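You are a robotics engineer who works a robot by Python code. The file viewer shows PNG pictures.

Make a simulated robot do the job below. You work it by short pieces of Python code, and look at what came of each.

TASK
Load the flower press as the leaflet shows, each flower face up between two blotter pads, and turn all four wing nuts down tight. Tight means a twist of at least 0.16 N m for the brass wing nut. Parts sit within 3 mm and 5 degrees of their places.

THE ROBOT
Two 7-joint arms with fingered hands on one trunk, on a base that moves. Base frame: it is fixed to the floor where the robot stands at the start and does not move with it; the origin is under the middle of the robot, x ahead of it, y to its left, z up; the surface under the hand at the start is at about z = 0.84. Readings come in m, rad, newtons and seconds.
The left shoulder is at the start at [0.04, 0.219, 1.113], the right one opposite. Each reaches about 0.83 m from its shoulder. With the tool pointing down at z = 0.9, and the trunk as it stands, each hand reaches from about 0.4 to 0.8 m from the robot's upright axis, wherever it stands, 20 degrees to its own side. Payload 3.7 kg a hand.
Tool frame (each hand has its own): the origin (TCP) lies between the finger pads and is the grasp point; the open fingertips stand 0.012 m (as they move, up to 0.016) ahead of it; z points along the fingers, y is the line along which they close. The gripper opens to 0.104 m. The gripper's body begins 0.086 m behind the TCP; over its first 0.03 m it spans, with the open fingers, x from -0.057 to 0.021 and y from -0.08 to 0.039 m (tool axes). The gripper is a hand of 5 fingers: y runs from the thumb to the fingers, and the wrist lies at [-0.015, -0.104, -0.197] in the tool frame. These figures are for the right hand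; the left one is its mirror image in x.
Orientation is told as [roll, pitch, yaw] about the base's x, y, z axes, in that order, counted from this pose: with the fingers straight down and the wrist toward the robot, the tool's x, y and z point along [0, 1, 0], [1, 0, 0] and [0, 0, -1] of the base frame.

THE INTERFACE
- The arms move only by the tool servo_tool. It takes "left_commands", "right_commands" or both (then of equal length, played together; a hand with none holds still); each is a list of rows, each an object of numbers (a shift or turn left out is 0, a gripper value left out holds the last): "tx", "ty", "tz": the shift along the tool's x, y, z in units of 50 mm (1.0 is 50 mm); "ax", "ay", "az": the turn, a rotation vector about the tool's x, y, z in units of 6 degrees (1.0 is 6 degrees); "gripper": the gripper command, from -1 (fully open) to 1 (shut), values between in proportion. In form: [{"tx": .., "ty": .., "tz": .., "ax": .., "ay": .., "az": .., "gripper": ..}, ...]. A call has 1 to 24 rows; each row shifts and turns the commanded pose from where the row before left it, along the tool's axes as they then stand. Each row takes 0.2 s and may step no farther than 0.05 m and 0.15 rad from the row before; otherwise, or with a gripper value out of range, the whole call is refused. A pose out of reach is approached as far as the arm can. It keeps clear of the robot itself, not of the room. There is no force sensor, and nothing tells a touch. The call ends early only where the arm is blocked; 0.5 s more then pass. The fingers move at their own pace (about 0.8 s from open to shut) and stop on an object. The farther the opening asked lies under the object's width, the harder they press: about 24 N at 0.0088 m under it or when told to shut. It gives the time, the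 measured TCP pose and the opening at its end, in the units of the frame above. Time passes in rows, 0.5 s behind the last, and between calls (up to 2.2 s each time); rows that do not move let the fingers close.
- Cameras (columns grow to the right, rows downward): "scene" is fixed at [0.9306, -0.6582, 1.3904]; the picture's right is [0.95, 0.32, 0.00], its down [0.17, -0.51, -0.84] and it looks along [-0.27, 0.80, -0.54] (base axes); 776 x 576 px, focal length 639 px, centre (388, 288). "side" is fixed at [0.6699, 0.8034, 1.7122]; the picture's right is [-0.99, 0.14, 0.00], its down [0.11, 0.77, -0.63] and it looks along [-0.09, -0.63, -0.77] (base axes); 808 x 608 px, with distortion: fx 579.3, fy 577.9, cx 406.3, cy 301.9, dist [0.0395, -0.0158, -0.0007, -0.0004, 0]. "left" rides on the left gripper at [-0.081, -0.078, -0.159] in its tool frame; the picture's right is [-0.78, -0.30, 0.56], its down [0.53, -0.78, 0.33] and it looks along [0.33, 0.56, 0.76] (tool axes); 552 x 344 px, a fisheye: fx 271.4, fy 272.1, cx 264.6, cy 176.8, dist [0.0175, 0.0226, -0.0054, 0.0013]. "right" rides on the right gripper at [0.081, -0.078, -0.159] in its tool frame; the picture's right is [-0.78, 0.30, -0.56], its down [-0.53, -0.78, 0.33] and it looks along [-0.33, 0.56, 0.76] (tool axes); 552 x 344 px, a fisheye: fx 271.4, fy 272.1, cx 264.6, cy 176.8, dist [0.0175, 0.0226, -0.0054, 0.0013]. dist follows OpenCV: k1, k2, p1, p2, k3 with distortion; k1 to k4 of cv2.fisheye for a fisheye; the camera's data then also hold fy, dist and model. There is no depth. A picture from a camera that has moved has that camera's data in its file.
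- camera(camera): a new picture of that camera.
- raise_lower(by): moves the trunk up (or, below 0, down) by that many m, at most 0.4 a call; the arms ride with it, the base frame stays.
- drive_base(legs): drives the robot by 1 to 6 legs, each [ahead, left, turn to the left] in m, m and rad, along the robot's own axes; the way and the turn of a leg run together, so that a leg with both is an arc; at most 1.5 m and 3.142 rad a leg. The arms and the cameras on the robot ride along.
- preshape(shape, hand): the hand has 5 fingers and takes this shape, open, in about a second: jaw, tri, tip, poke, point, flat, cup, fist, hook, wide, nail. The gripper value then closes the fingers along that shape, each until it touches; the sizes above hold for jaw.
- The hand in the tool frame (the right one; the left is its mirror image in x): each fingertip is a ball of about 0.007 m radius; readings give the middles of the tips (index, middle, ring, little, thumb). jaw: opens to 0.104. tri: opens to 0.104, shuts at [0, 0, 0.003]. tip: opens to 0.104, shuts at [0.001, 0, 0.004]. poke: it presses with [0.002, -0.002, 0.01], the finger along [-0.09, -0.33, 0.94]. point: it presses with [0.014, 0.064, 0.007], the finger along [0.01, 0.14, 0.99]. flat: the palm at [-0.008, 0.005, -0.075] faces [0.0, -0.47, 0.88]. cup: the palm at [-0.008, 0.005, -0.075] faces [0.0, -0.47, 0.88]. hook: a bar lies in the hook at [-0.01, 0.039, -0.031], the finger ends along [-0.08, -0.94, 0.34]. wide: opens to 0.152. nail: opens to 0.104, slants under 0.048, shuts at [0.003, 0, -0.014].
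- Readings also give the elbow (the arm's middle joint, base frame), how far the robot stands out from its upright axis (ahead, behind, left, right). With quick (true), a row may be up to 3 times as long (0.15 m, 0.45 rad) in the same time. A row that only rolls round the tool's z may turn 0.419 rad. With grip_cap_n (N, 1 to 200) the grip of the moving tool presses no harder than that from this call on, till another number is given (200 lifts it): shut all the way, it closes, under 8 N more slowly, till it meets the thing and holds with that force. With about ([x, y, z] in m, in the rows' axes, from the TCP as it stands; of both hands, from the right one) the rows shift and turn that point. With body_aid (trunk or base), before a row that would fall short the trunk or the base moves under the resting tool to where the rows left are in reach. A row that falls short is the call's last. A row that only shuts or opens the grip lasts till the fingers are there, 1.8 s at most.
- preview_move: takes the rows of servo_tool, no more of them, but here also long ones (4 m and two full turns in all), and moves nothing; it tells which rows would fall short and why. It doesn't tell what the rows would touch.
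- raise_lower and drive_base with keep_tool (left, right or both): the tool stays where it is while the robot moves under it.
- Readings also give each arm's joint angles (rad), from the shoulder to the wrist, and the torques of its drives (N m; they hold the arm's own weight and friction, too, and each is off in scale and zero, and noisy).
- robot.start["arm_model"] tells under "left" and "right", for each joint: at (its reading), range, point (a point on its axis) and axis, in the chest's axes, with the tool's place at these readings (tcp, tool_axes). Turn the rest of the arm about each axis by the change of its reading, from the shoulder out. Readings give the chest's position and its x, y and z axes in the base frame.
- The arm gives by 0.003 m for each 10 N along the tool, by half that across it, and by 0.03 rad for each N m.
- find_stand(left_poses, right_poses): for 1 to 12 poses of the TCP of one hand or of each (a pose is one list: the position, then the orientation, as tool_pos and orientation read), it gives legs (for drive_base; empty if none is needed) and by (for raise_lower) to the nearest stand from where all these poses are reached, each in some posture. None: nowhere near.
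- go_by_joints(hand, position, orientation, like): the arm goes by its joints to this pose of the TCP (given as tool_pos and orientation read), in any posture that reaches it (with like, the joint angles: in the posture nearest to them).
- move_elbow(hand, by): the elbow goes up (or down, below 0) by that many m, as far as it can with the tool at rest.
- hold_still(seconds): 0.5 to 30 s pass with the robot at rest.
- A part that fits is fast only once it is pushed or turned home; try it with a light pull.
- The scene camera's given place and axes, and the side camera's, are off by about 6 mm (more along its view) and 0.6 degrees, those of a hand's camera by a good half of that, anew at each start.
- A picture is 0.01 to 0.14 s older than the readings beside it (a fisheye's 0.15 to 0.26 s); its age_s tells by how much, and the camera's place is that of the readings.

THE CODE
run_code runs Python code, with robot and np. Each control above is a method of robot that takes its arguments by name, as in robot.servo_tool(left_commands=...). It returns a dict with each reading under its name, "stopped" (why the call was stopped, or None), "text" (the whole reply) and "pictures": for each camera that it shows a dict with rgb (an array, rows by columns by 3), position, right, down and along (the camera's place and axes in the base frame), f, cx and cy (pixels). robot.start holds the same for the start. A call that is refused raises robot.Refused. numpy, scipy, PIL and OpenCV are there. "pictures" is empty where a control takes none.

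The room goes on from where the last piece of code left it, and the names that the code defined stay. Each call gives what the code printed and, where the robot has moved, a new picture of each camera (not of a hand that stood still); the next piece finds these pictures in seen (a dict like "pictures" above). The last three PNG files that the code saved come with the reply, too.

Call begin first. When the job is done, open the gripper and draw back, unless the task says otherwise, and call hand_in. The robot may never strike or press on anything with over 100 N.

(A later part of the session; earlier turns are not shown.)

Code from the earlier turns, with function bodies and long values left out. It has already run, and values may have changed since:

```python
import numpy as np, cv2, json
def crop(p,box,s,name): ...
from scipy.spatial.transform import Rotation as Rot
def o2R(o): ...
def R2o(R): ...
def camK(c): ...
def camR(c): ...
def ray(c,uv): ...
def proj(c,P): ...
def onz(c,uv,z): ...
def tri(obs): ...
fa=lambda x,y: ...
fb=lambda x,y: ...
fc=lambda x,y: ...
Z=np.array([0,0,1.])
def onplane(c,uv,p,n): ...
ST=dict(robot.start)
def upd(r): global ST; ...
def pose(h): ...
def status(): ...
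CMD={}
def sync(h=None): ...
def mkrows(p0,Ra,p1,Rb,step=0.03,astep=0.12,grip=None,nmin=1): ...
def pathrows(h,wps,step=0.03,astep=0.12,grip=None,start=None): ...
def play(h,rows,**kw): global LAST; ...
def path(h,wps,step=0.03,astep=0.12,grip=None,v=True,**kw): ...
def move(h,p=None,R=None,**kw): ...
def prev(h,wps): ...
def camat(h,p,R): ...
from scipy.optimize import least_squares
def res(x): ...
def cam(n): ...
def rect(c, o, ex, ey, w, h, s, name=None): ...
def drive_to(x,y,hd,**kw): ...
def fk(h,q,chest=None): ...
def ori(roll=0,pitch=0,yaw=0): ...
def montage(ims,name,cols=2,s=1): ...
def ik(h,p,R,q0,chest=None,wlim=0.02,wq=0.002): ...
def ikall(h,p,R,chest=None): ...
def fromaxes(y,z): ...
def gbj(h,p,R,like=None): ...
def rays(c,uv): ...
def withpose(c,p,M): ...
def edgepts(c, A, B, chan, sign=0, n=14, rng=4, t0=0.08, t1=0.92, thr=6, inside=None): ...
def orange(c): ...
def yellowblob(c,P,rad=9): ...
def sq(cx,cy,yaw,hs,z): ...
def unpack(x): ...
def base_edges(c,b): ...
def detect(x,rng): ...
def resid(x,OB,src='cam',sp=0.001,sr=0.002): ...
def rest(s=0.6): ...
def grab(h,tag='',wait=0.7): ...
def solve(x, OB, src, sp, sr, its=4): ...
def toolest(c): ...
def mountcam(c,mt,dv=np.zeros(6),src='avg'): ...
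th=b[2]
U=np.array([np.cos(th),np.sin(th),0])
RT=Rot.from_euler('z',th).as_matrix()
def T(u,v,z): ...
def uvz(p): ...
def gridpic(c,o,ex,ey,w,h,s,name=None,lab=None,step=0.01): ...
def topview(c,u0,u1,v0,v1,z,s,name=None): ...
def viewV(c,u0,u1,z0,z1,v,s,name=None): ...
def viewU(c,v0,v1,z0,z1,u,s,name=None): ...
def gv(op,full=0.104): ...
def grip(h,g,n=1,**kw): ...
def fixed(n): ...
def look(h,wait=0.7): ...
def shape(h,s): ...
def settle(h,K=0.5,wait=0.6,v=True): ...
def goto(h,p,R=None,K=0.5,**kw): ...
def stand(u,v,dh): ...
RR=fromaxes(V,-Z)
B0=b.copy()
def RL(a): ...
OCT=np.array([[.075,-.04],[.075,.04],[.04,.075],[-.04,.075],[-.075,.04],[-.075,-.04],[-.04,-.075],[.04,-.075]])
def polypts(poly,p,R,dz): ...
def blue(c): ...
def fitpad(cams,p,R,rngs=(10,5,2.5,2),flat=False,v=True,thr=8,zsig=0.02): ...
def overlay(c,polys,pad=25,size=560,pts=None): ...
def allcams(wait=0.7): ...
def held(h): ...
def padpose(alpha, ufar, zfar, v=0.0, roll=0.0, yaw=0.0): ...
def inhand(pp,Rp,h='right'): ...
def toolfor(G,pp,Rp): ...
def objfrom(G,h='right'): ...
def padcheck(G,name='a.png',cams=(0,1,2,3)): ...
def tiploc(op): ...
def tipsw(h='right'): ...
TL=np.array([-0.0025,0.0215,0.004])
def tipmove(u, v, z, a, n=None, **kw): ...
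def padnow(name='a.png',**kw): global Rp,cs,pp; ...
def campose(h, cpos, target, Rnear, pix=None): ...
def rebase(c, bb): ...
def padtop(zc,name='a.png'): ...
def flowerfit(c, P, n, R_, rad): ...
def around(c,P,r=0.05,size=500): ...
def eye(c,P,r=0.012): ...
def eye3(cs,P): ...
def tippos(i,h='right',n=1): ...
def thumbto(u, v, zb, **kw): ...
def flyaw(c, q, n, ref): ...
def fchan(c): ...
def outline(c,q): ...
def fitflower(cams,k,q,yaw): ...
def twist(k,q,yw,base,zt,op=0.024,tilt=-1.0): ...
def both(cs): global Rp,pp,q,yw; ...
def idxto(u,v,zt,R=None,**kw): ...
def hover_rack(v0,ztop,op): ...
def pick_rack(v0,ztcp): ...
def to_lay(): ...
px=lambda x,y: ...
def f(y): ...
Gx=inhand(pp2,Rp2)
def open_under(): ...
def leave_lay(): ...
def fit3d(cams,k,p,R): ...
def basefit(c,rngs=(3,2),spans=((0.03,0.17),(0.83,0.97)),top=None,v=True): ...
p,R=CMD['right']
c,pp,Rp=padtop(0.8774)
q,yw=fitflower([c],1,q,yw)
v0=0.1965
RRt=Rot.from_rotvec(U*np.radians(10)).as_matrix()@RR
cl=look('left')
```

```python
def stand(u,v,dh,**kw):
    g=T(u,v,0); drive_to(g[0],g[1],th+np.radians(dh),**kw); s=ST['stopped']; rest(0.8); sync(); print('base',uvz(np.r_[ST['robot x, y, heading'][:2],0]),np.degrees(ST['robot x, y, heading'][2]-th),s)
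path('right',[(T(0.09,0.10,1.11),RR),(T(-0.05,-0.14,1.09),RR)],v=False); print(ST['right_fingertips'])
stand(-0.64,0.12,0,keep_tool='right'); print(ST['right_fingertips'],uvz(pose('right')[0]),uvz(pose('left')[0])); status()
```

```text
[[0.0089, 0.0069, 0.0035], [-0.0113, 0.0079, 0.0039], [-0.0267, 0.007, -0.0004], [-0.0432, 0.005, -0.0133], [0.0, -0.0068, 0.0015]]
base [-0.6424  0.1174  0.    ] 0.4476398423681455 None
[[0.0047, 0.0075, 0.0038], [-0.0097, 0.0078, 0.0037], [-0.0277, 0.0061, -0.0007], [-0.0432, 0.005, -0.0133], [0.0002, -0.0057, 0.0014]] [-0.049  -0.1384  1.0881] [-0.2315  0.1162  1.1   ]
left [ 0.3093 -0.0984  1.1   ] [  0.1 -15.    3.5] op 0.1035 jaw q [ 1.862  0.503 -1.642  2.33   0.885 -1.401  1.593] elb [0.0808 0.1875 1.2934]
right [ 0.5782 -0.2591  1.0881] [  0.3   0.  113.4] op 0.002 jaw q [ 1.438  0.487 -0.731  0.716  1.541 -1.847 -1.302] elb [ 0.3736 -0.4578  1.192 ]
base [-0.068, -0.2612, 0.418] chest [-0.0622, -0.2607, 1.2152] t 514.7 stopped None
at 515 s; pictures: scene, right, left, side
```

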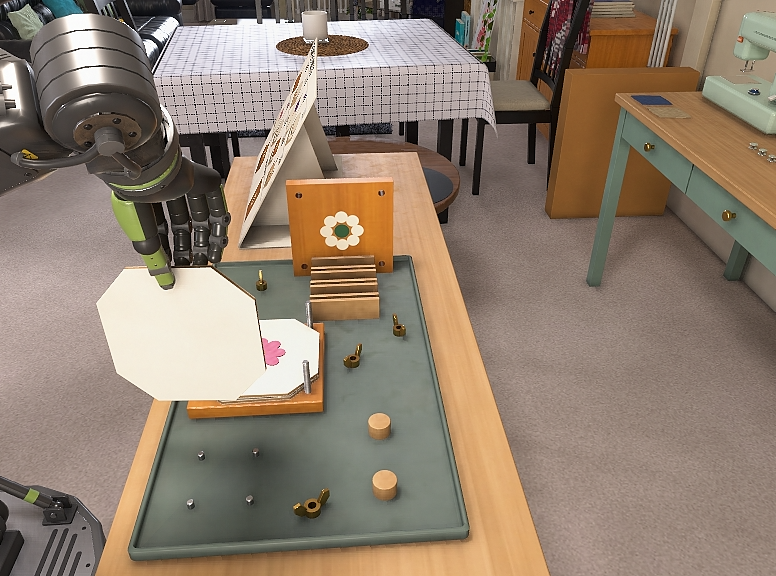

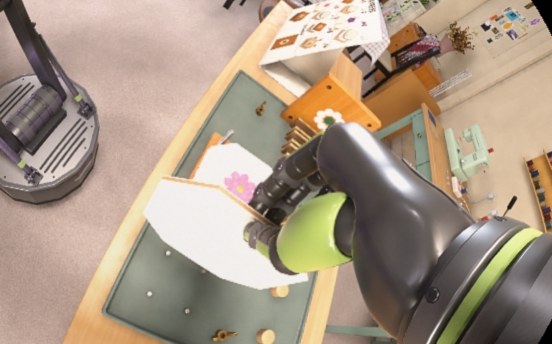

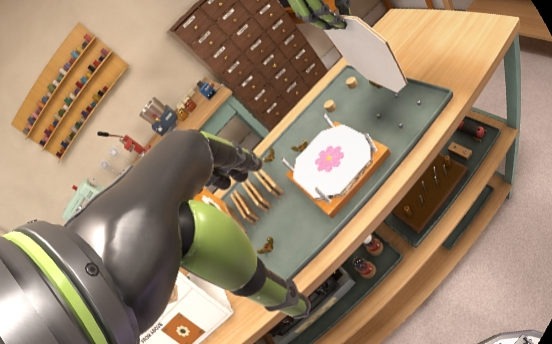

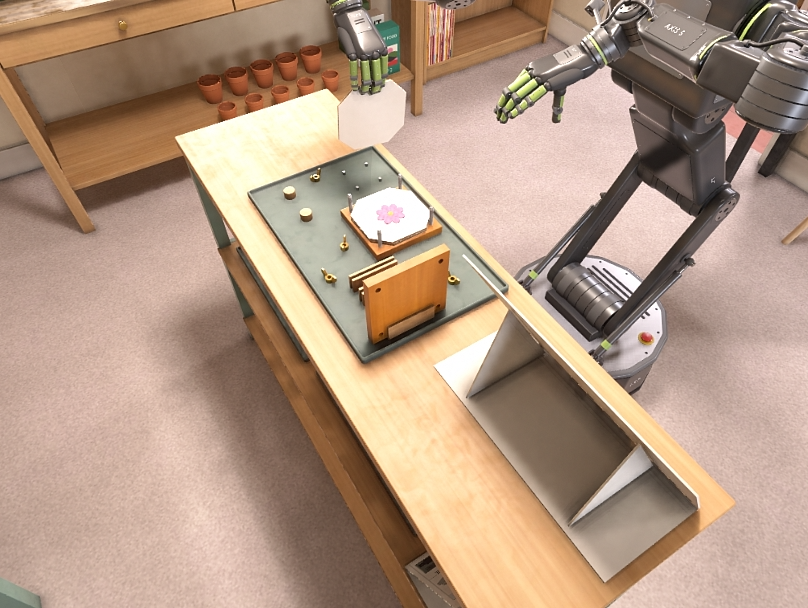

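```python
move('left',T(-0.02,0.16,1.11),ori(0,0,-30),v=False); move('left',T(-0.01,0.16,1.08),ori(0,0,-30),v=False); print(ST['right_fingertips'])
move('right',T(-0.07,-0.15,1.07),RL(40),astep=0.08,v=False); print(ST['right_fingertips'])
move('right',T(-0.07,-0.13,1.0),RL(14),astep=0.08,v=False); print(ST['right_fingertips'])
move('right',T(-0.07,0,0.985),RL(14),step=0.025); settle('right'); print(ST['right_fingertips'])
G0=(np.array([-0.0035,0.0,0.0708]),Rot.from_euler('z',np.radians(10)).as_matrix()@Gx[1])
cs=allcams(0); pp,Rp=fitpad(cs,*objfrom(G0)); G=inhand(pp,Rp); print(G[0])
montage([overlay(c,[polypts(OCT,pp,Rp,0.003)]) for c in cs],'a.png')
```

```text
[[0.006, 0.008, 0.0039], [-0.0097, 0.0078, 0.0037], [-0.0274, 0.0063, -0.0009], [-0.0432, 0.005, -0.0133], [0.0002, -0.0057, 0.0014]]
[[0.0072, 0.0073, 0.0035], [-0.0097, 0.0078, 0.0037], [-0.0267, 0.0063, -0.0005], [-0.0432, 0.005, -0.0133], [0.0003, -0.0069, 0.0015]]
[[0.0072, 0.0073, 0.0035], [-0.0103, 0.0063, 0.0043], [-0.0267, 0.0063, -0.0005], [-0.0432, 0.005, -0.0133], [0.0003, -0.0069, 0.0015]]
right at [ 0.5036 -0.1387  0.9861] err mm [-0.1  1.9  1.1] deg [ 0.28  0.15 -0.07] op 0.0011
right est [-68.    0.6 986.1] err uvz [2.  0.6 1.1] [ 0.3  -0.01 -0.06]
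[[0.0046, 0.0072, 0.0029], [-0.0121, 0.0075, 0.0038], [-0.0271, 0.0053, -0.0001], [-0.0432, 0.005, -0.0133], [0.0009, -0.0072, 0.002]]
pad centre [ -1.4   3.6 971.3] rpy [ 6.45 11.69  1.57] med 0.4 239
[-0.0033 -0.0026  0.0691]
at 528 s; pictures: scene, right, left, side, a.png
```

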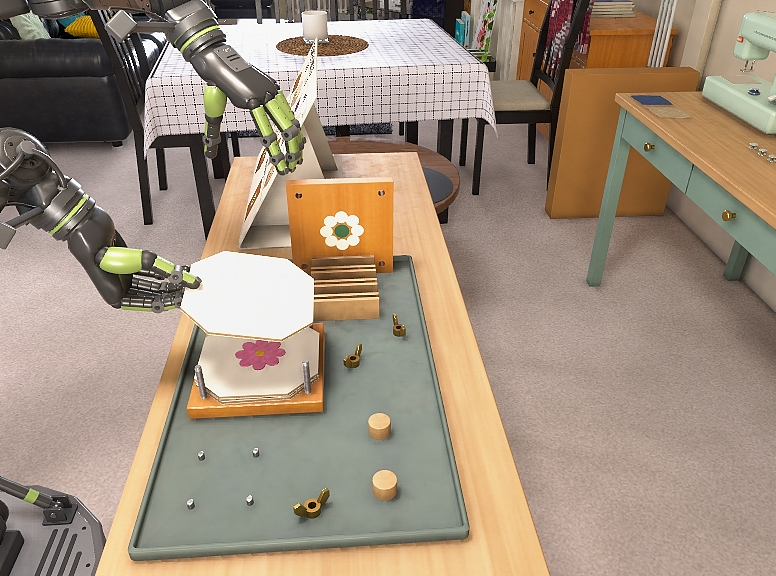

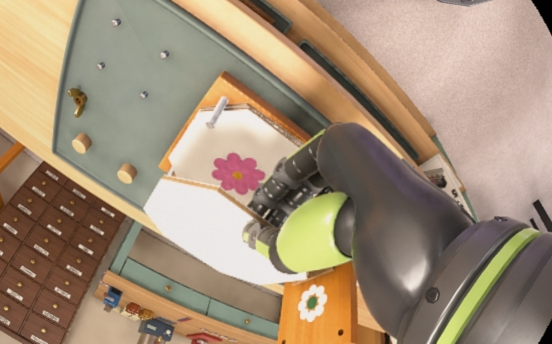

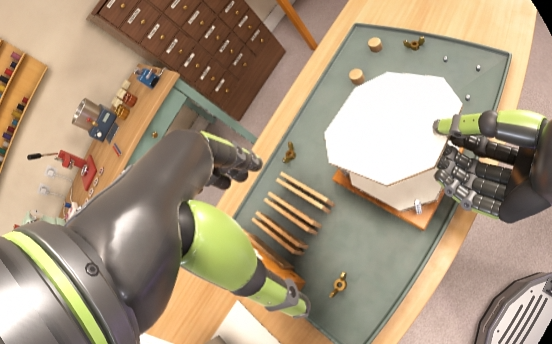

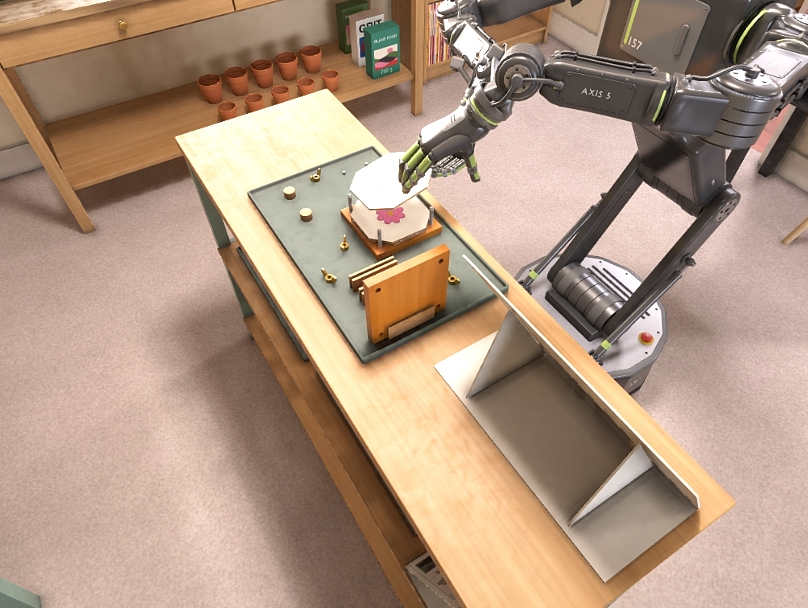

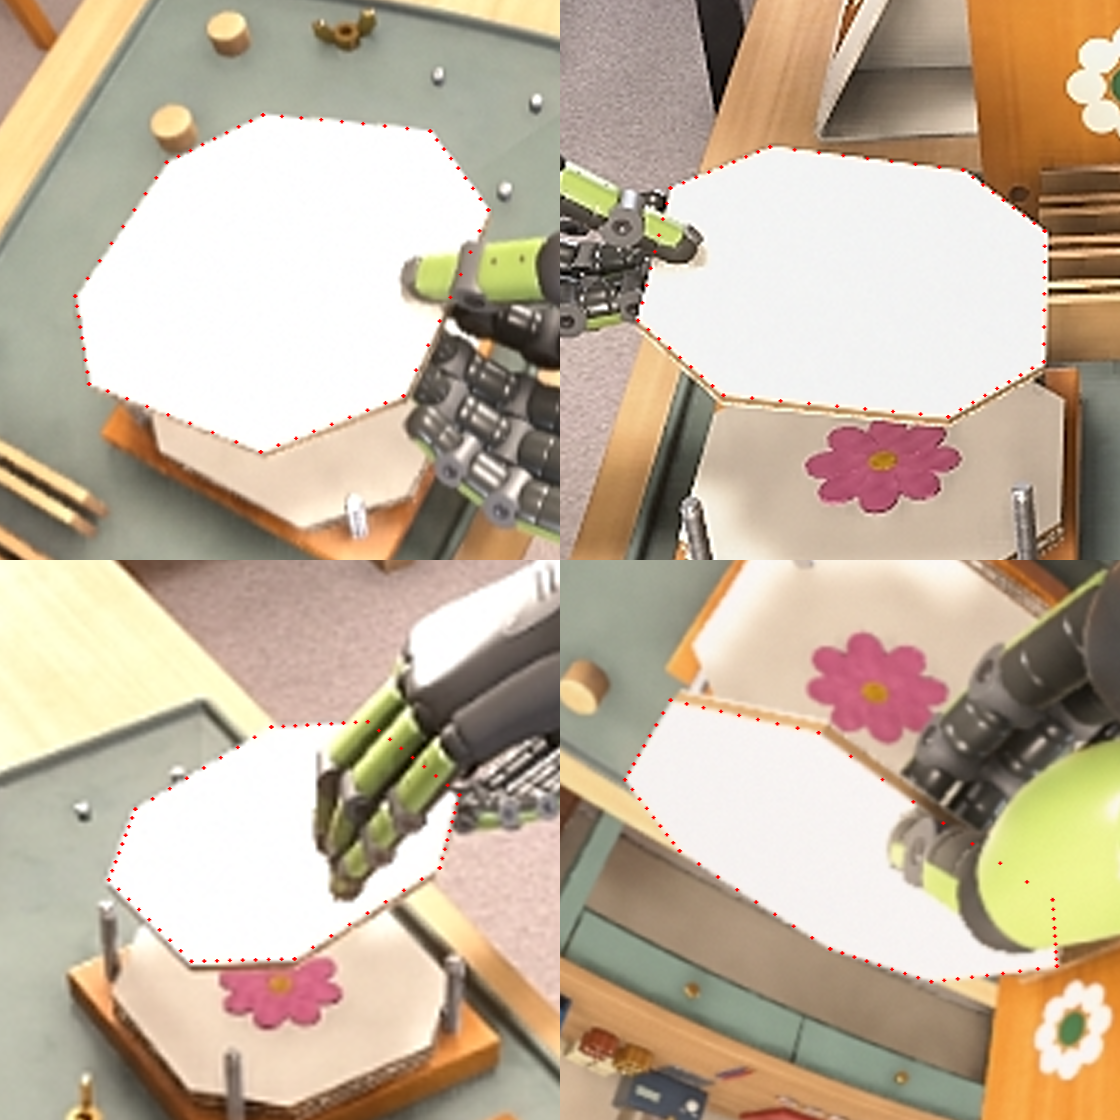

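```python
AL=13.2
goto('right',*toolfor(G,*padpose(AL,0.0720,0.926,0.0008)),step=0.012,astep=0.05)
G,cs=padcheck(G)
move('right',*toolfor(G,*padpose(AL,0.0720,0.926,0.0008)),v=False)
move('right',*toolfor(G,*padpose(AL,0.0720,0.897,0.0008)),step=0.005); settle('right',0.3)
G,cs=padcheck(G)
move('right',*toolfor(G,*padpose(AL,0.0720,0.897,0.0004)),v=False)
move('right',*toolfor(G,*padpose(AL,0.0720,0.8845,0.0004)),step=0.003); settle('right',0.3)
G,cs=padcheck(G); print(G[0],ST['right_fingertips'])
```

```text
right est [-67.3  -1.4 962.6] err uvz [ 0.3 -0.7  0.4] [-0.3  -0.22  0.14]
pad centre [ -0.8   0.  945.7] rpy [-0.79 13.06 -0.08] med 0.43 242
far lower edge [ 71.6  -0.1 925.8] tool [-67.5  -0.9 962.3] [-67.2  -1.4 962.3]
right at [ 0.507  -0.1402  0.9338] err mm [ 0.4 -0.7 -0.1] deg [-0.05  0.15 -0.43] op 0.0012
right est [-67.3  -0.5 934.3] err uvz [-0.3 -0.3  0.5] [ 0.09  0.08 -0.28]
pad centre [ -0.2   0.9 916.8] rpy [ 0.3  13.34 -0.28] med 0.42 237
far lower edge [ 72.    0.6 896.5] tool [-67.1  -0.3 934. ] [-67.3  -0.5 934.4]
right at [ 0.5069 -0.1404  0.9211] err mm [ 0.2  0.  -0.5] deg [ 0.36 -0.07 -0.04] op 0.0013
right est [-66.9  -1.1 921.2] err uvz [ 0.3 -0.  -0.5] [ 0.29 -0.07 -0.07]
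pad centre [ -0.5   0.3 904.5] rpy [-0.25 13.25 -0.23] med 0.42 238
far lower edge [ 71.8  -0.  884.4] tool [-67.1  -1.1 921.5] [-66.9  -1.1 921.2]
[-0.003  -0.0015  0.0686] [[0.0064, 0.0069, 0.0027], [-0.0109, 0.0068, 0.004], [-0.0271, 0.0053, -0.0001], [-0.0432, 0.005, -0.0133], [-0.0004, -0.0073, 0.002]]
at 538 s; pictures: scene, right, side, a.png
```

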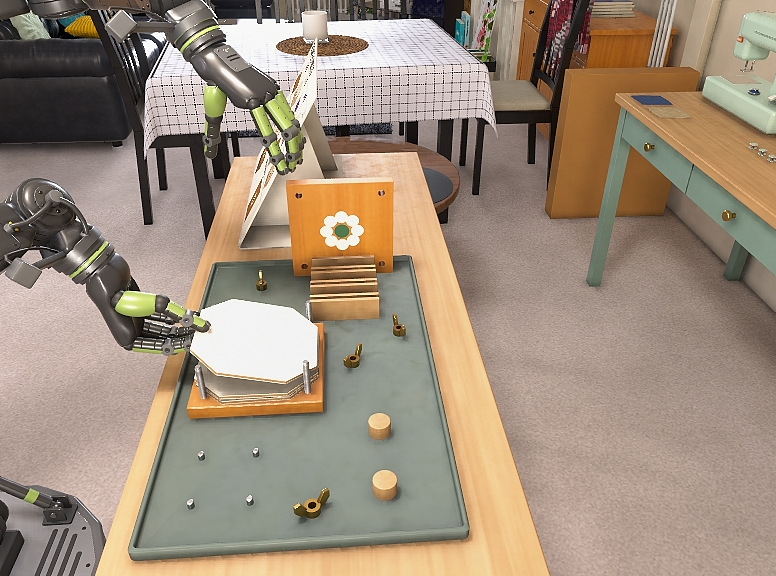

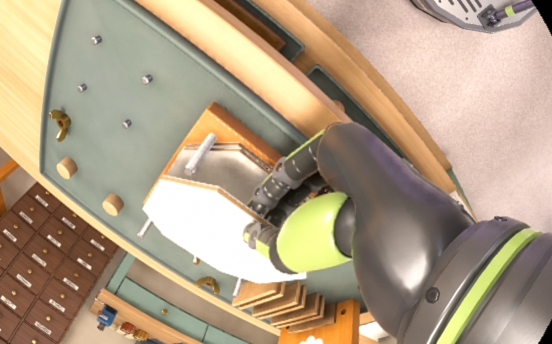

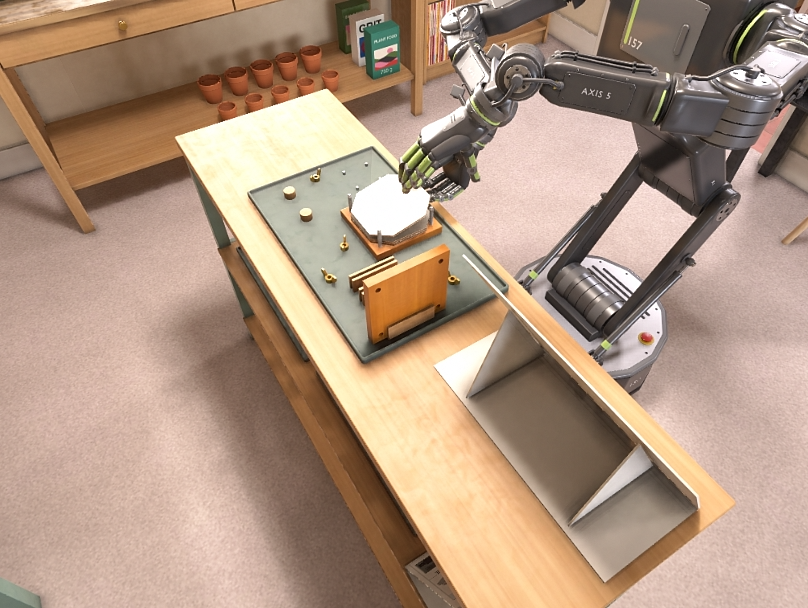

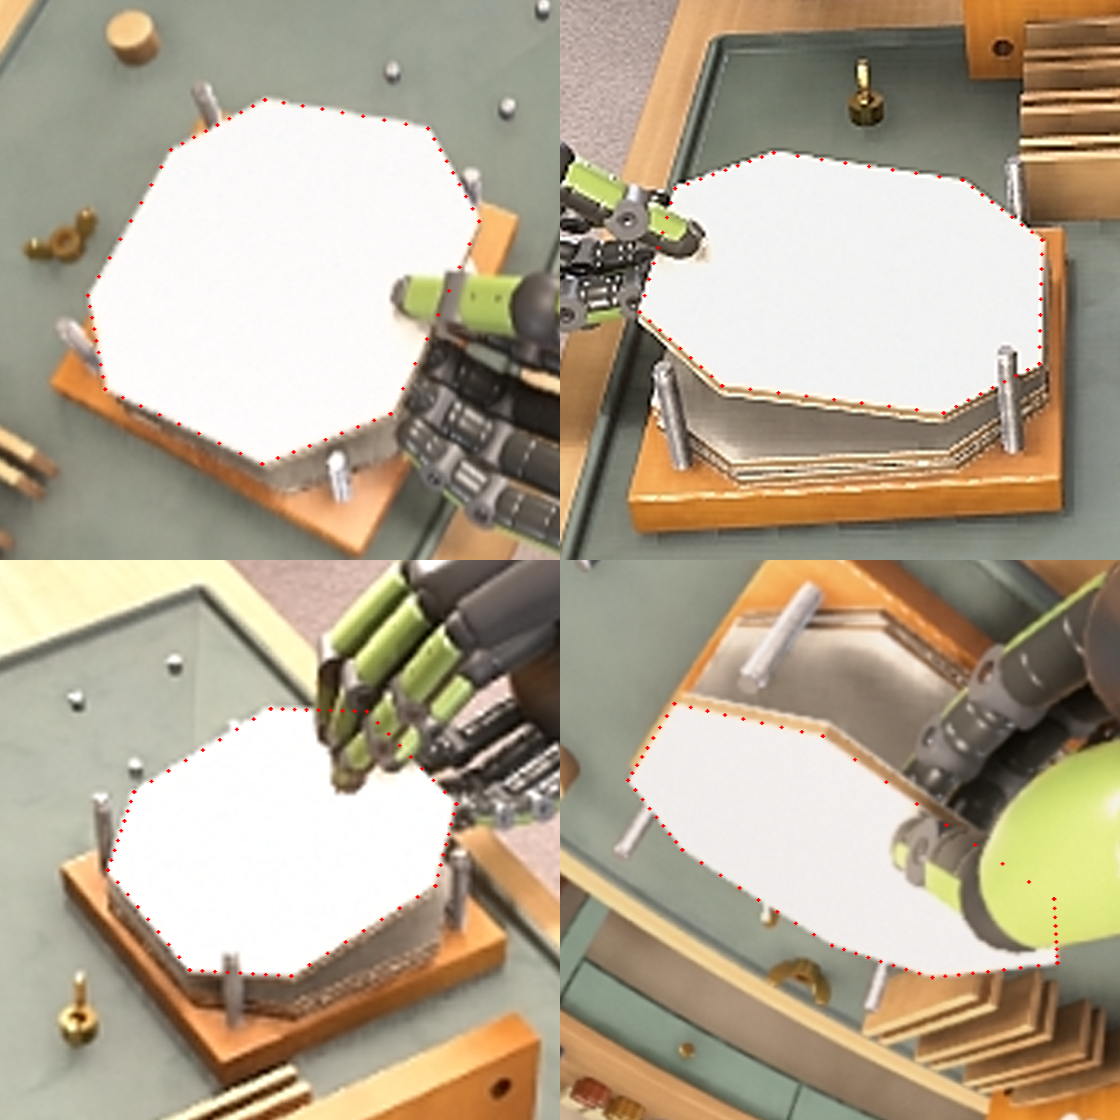

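```python
move('right',*toolfor(G,*padpose(AL,0.0720,0.8800,0.0004)),step=0.002,astep=0.02)
pp,Rp=objfrom(G); open_under(); padnow('b.png')
tu=uvz(CMD['right'][0]+CMD['right'][1]@TL); far=uvz(pp+Rp@[.075,0,-.003]); near=uvz(pp+Rp@[-.075,0,-.003])
# as for pad 2: 7.8 mm back leaves the far edge where it is
tipmove(tu[0]-0.0078+(0.0745-far[0]),tu[1]-near[1]+0.0005,0.8912,38)
pp,Rp=padpose(7,0.0745,0.880); padnow('a.png')
```

```text
right at [ 0.5067 -0.1414  0.9166] err mm [-0.3 -0.9 -0.4] deg [-0.03 -0.1  -0.13] op 0.0013
tip [-0.0657  0.0002  0.9061]
pad centre [ -0.4   0.1 900. ] rpy [-0.06 13.31  0.7 ] med 0.38 230
far lower edge [ 71.9   0.9 879.8] near [-74.1  -0.8 914.3] tip [-65.8   0.2 905.6] [-66.2   0.7 906.5]
right at [ 0.512  -0.1364  0.9093] err mm [-0.4  1.4 -1.3] deg [ 0.06  0.12 -0.01] op 0.0253
pad centre [ -0.5   0.9 891.9] rpy [ 0.28  7.72 -0.32] med 0.48 241
far lower edge [ 73.5   0.5 878.9] near [-75.2   1.3 899. ] tip [-71.    1.6 891.2] [-71.2   3.1 891.1]
at 546 s; pictures: scene, right, side, b.png, a.png
```

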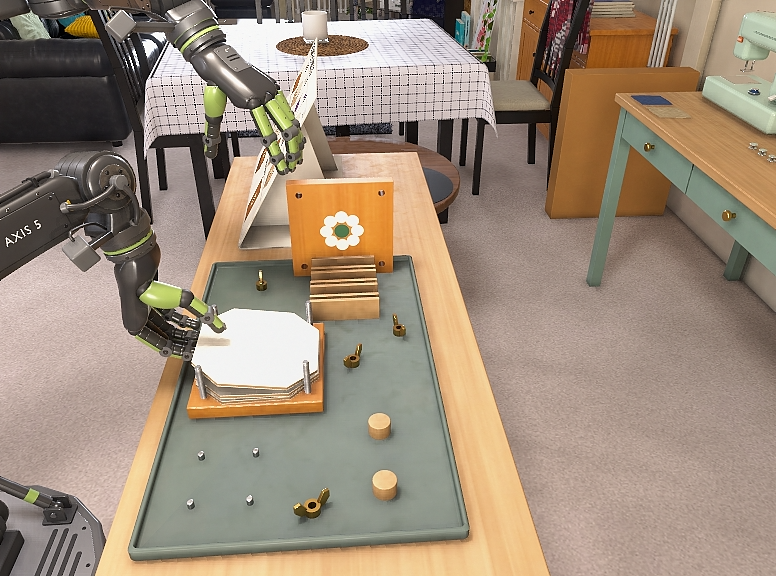

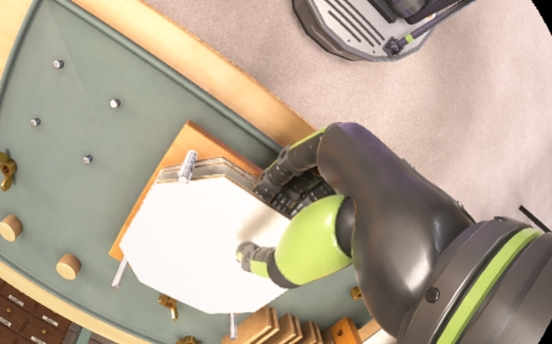

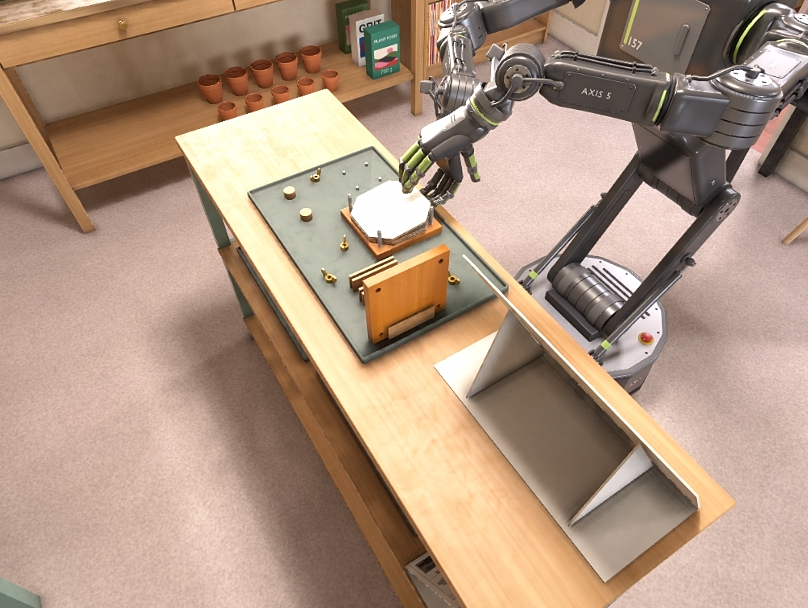

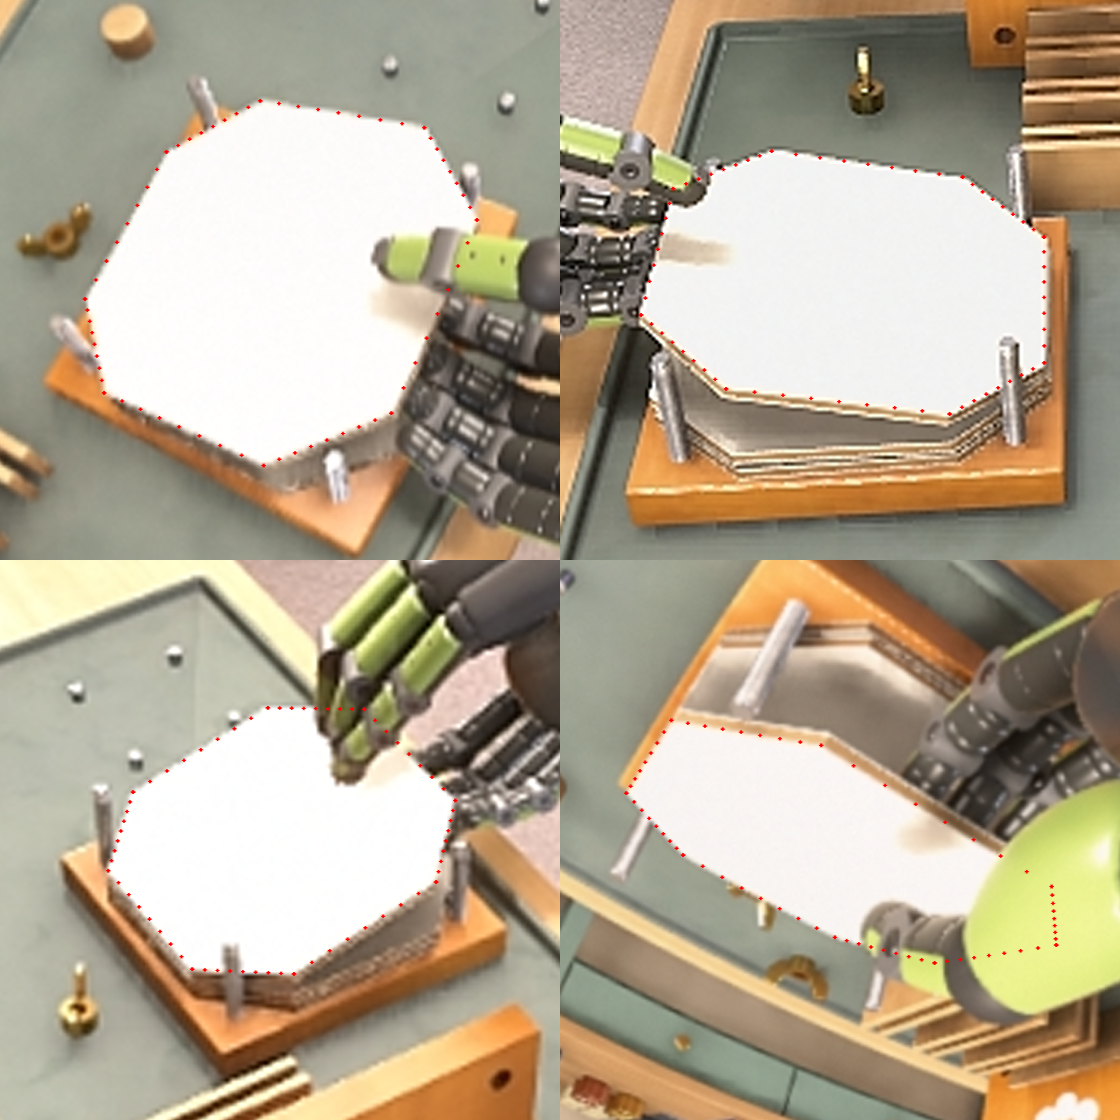

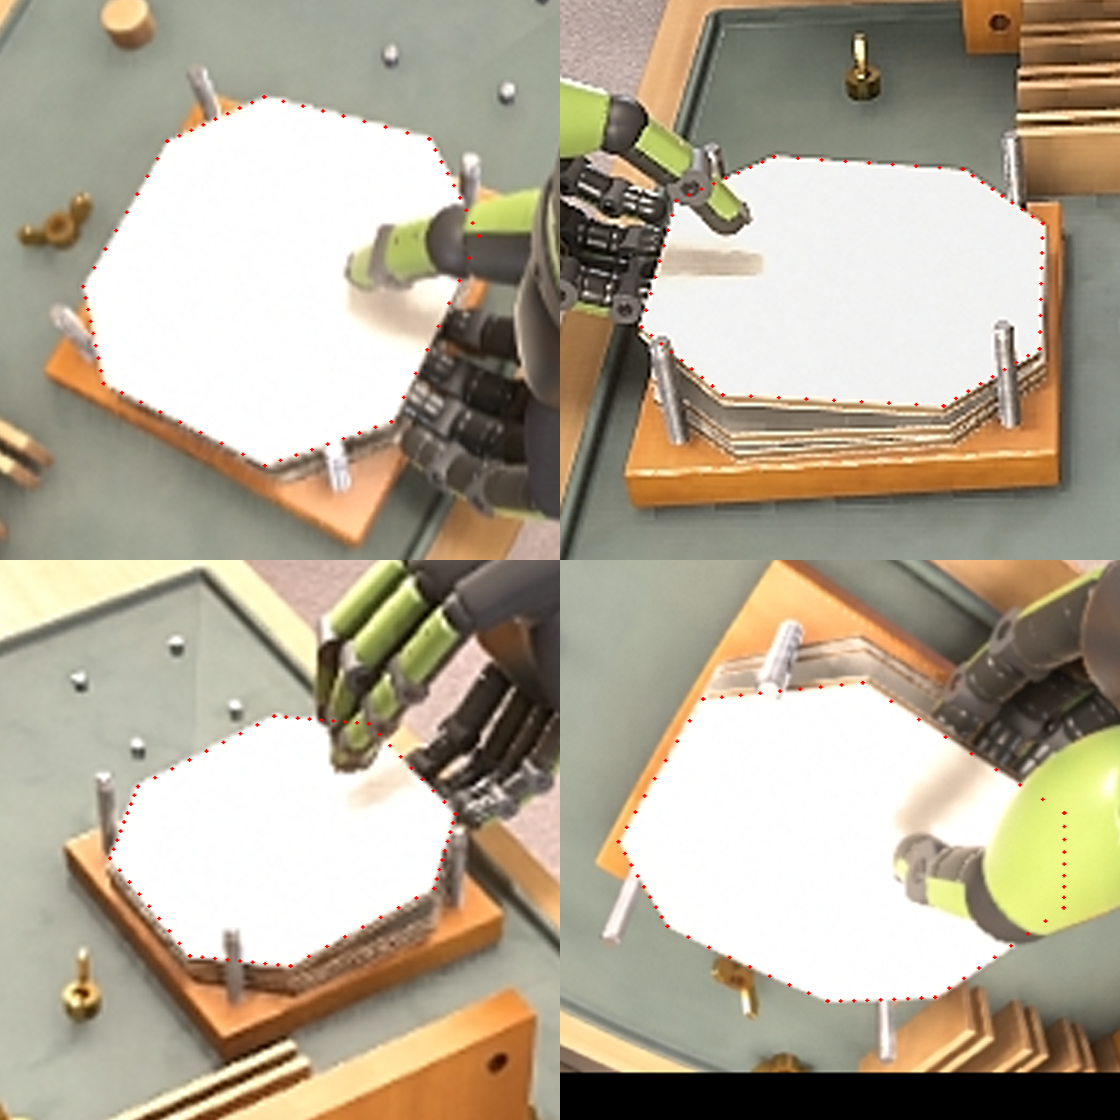

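```python
import inspect
status()
padnow('b.png',rngs=(5,2.5,2))
```

```text
left [0.4951 0.0307 1.0802] [-0.1  0.2 -6.3] op 0.1035 jaw q [ 1.74   0.372 -1.623  1.227  1.485 -1.023  0.389] elb [0.1163 0.1624 1.2592]
right [ 0.5118 -0.1364  0.9091] [  -0.2   51.9 -156.6] op 0.0253 jaw q [ 1.159  0.447 -1.265  1.524  0.972 -1.522 -2.138] elb [ 0.3559 -0.4495  1.0979]
base [-0.068, -0.2612, 0.418] chest [-0.0616, -0.261, 1.207] t 546.1 stopped None
pad centre [ -0.5   0.8 891.9] rpy [ 0.29  7.71 -0.34] med 0.48 240
far lower edge [ 73.5   0.3 878.9] near [-75.2   1.2 899. ] tip [-71.    1.6 891.2] [-71.2   3.  891.1]
at 547 s; pictures: scene, side, b.png
```

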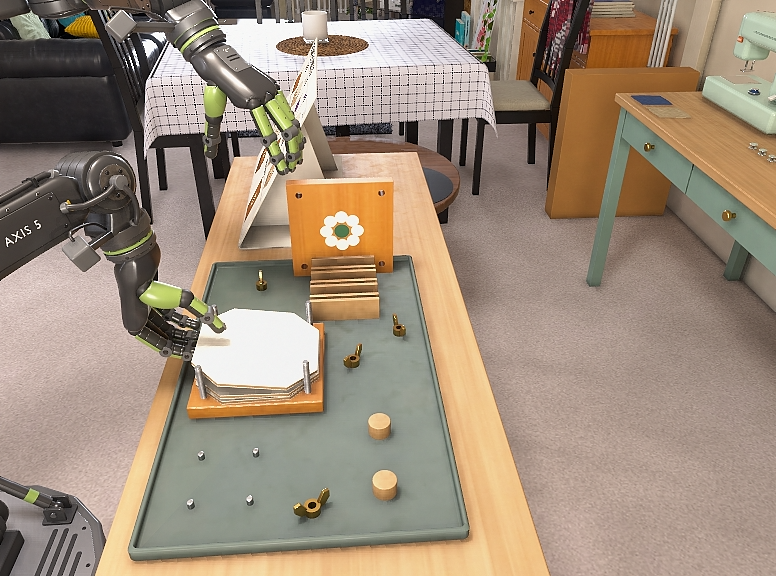

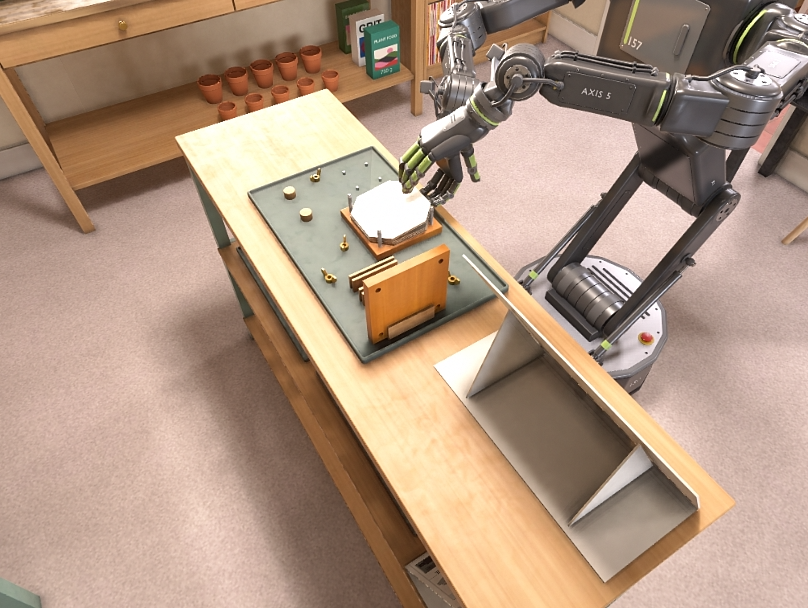

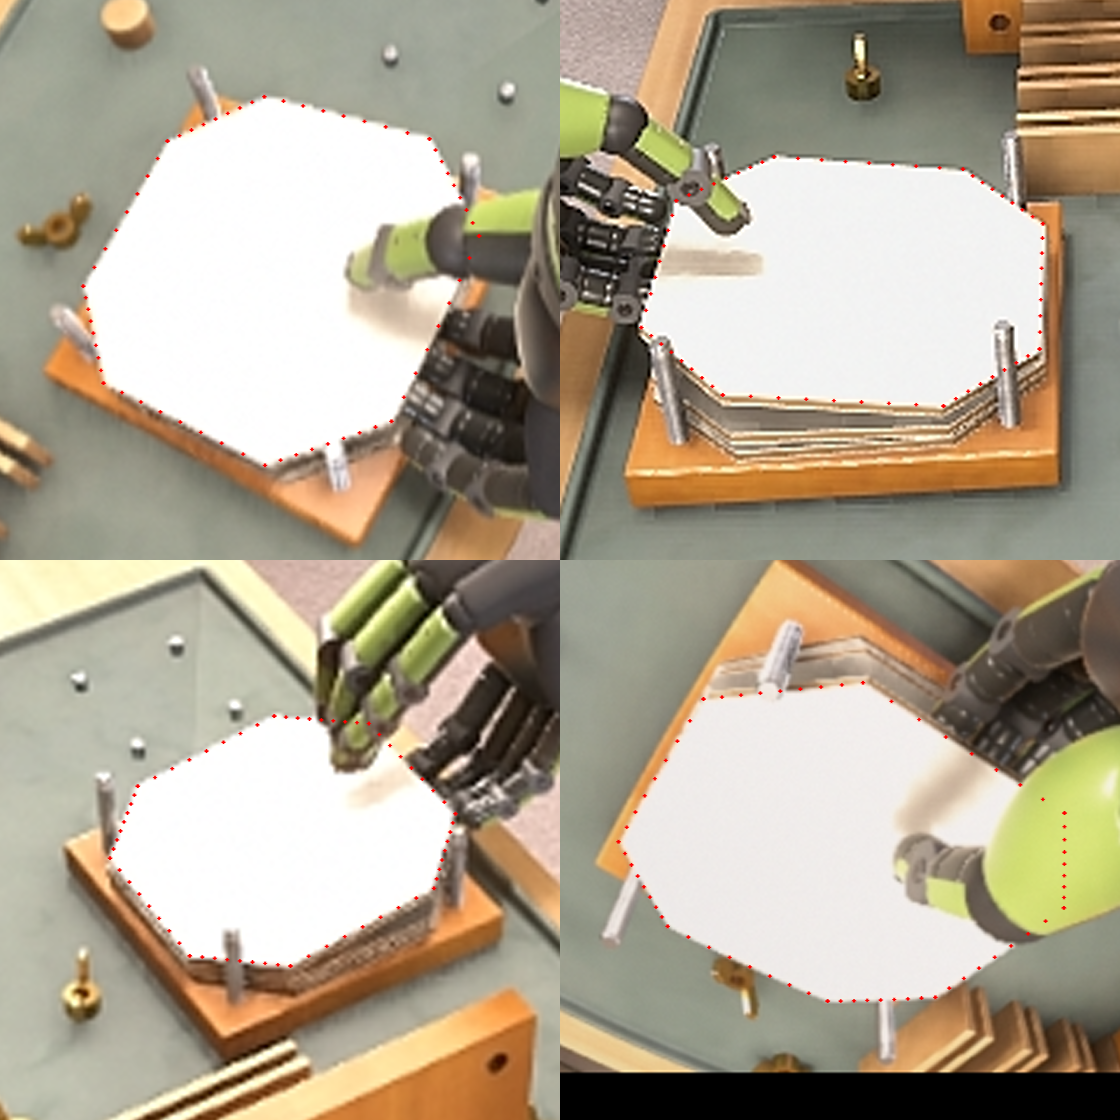

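```python
tipmove(-0.0745,0.0012,0.8912,38)
padnow('b.png',rngs=(5,2.5,2))
```

```text
right at [ 0.5093 -0.14    0.9098] err mm [-0.1 -0.5 -0.8] deg [ 0.06  0.12 -0.13] op 0.0253
pad centre [ -3.6   0.1 892.5] rpy [-0.07  7.73  0.41] med 0.48 240
far lower edge [ 70.3   0.6 879.4] near [-78.3  -0.5 899.6] tip [-74.5   1.2 891.2] [-74.2   0.4 890.7]
at 548 s; pictures: scene, right, side, b.png
```

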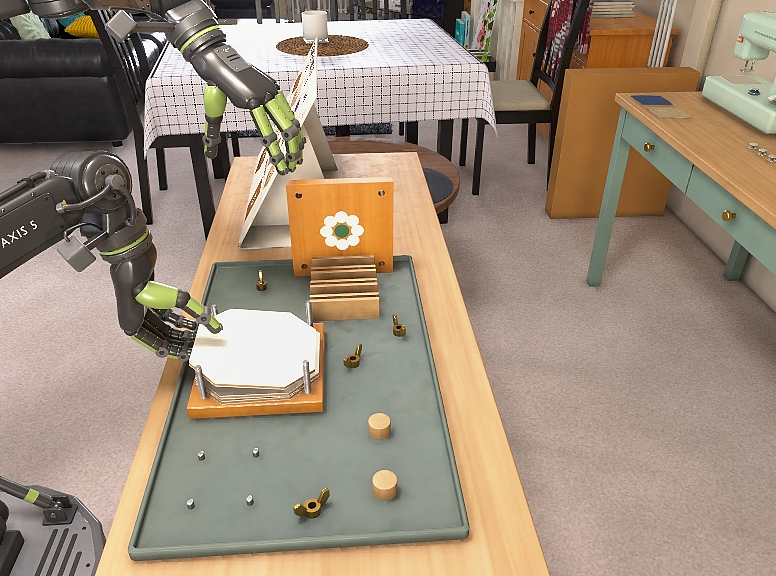

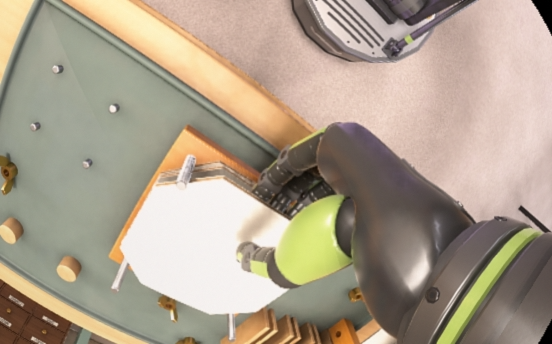

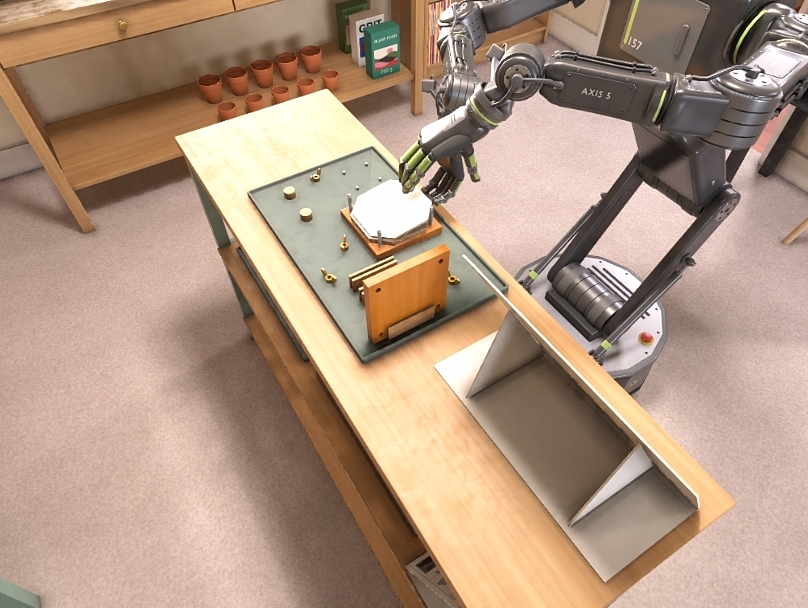

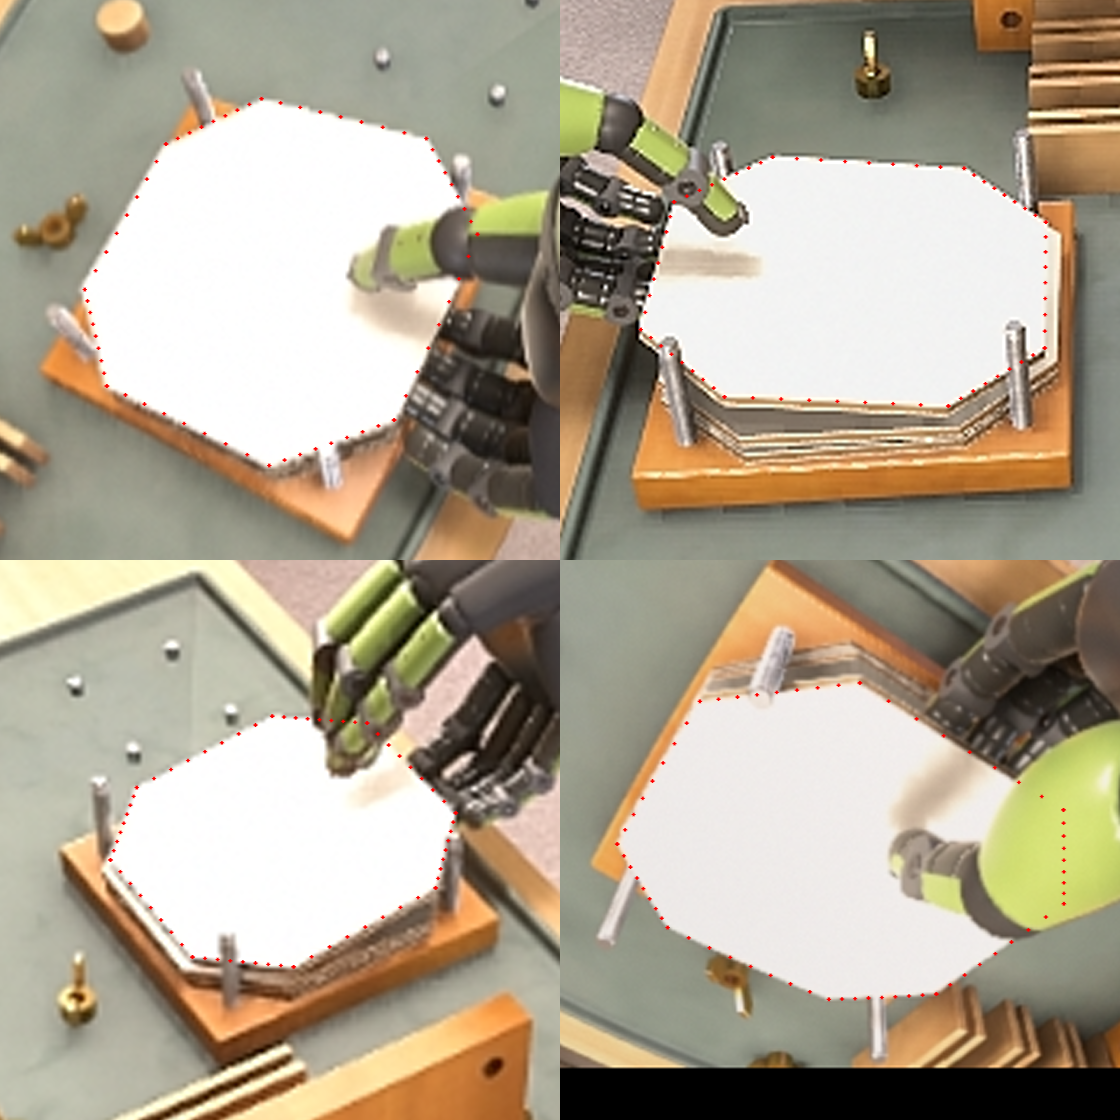

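```python
tipmove(-0.0775,0.0012,0.8912,38)
padnow('a.png',rngs=(5,2.5,2))
tipmove(-0.0800,0.0012,0.8912,38)
padnow('b.png',rngs=(5,2.5,2))
```

```text
right at [ 0.5071 -0.1394  0.9103] err mm [ 0.5  1.3 -0.3] deg [ 0.06  0.12 -0.01] op 0.0253
pad centre [ -3.2   0.7 892.6] rpy [0.06 7.73 0.51] med 0.56 240
far lower edge [ 70.7   1.3 879.6] near [-77.9   0.  899.7] tip [-77.5   1.2 891.2] [-76.    2.1 891.7]
right at [ 0.5037 -0.1397  0.9102] err mm [-0.6  2.  -0.4] deg [ 0.06  0.12 -0.01] op 0.0253
pad centre [ -3.2   0.9 891.2] rpy [0.25 6.83 0.62] med 0.62 236
far lower edge [ 70.9   1.7 879.3] near [-78.    0.1 897.1] tip [-80.    1.2 891.2] [-79.    3.  890.8]
at 551 s; pictures: scene, right, side, a.png, b.png
```

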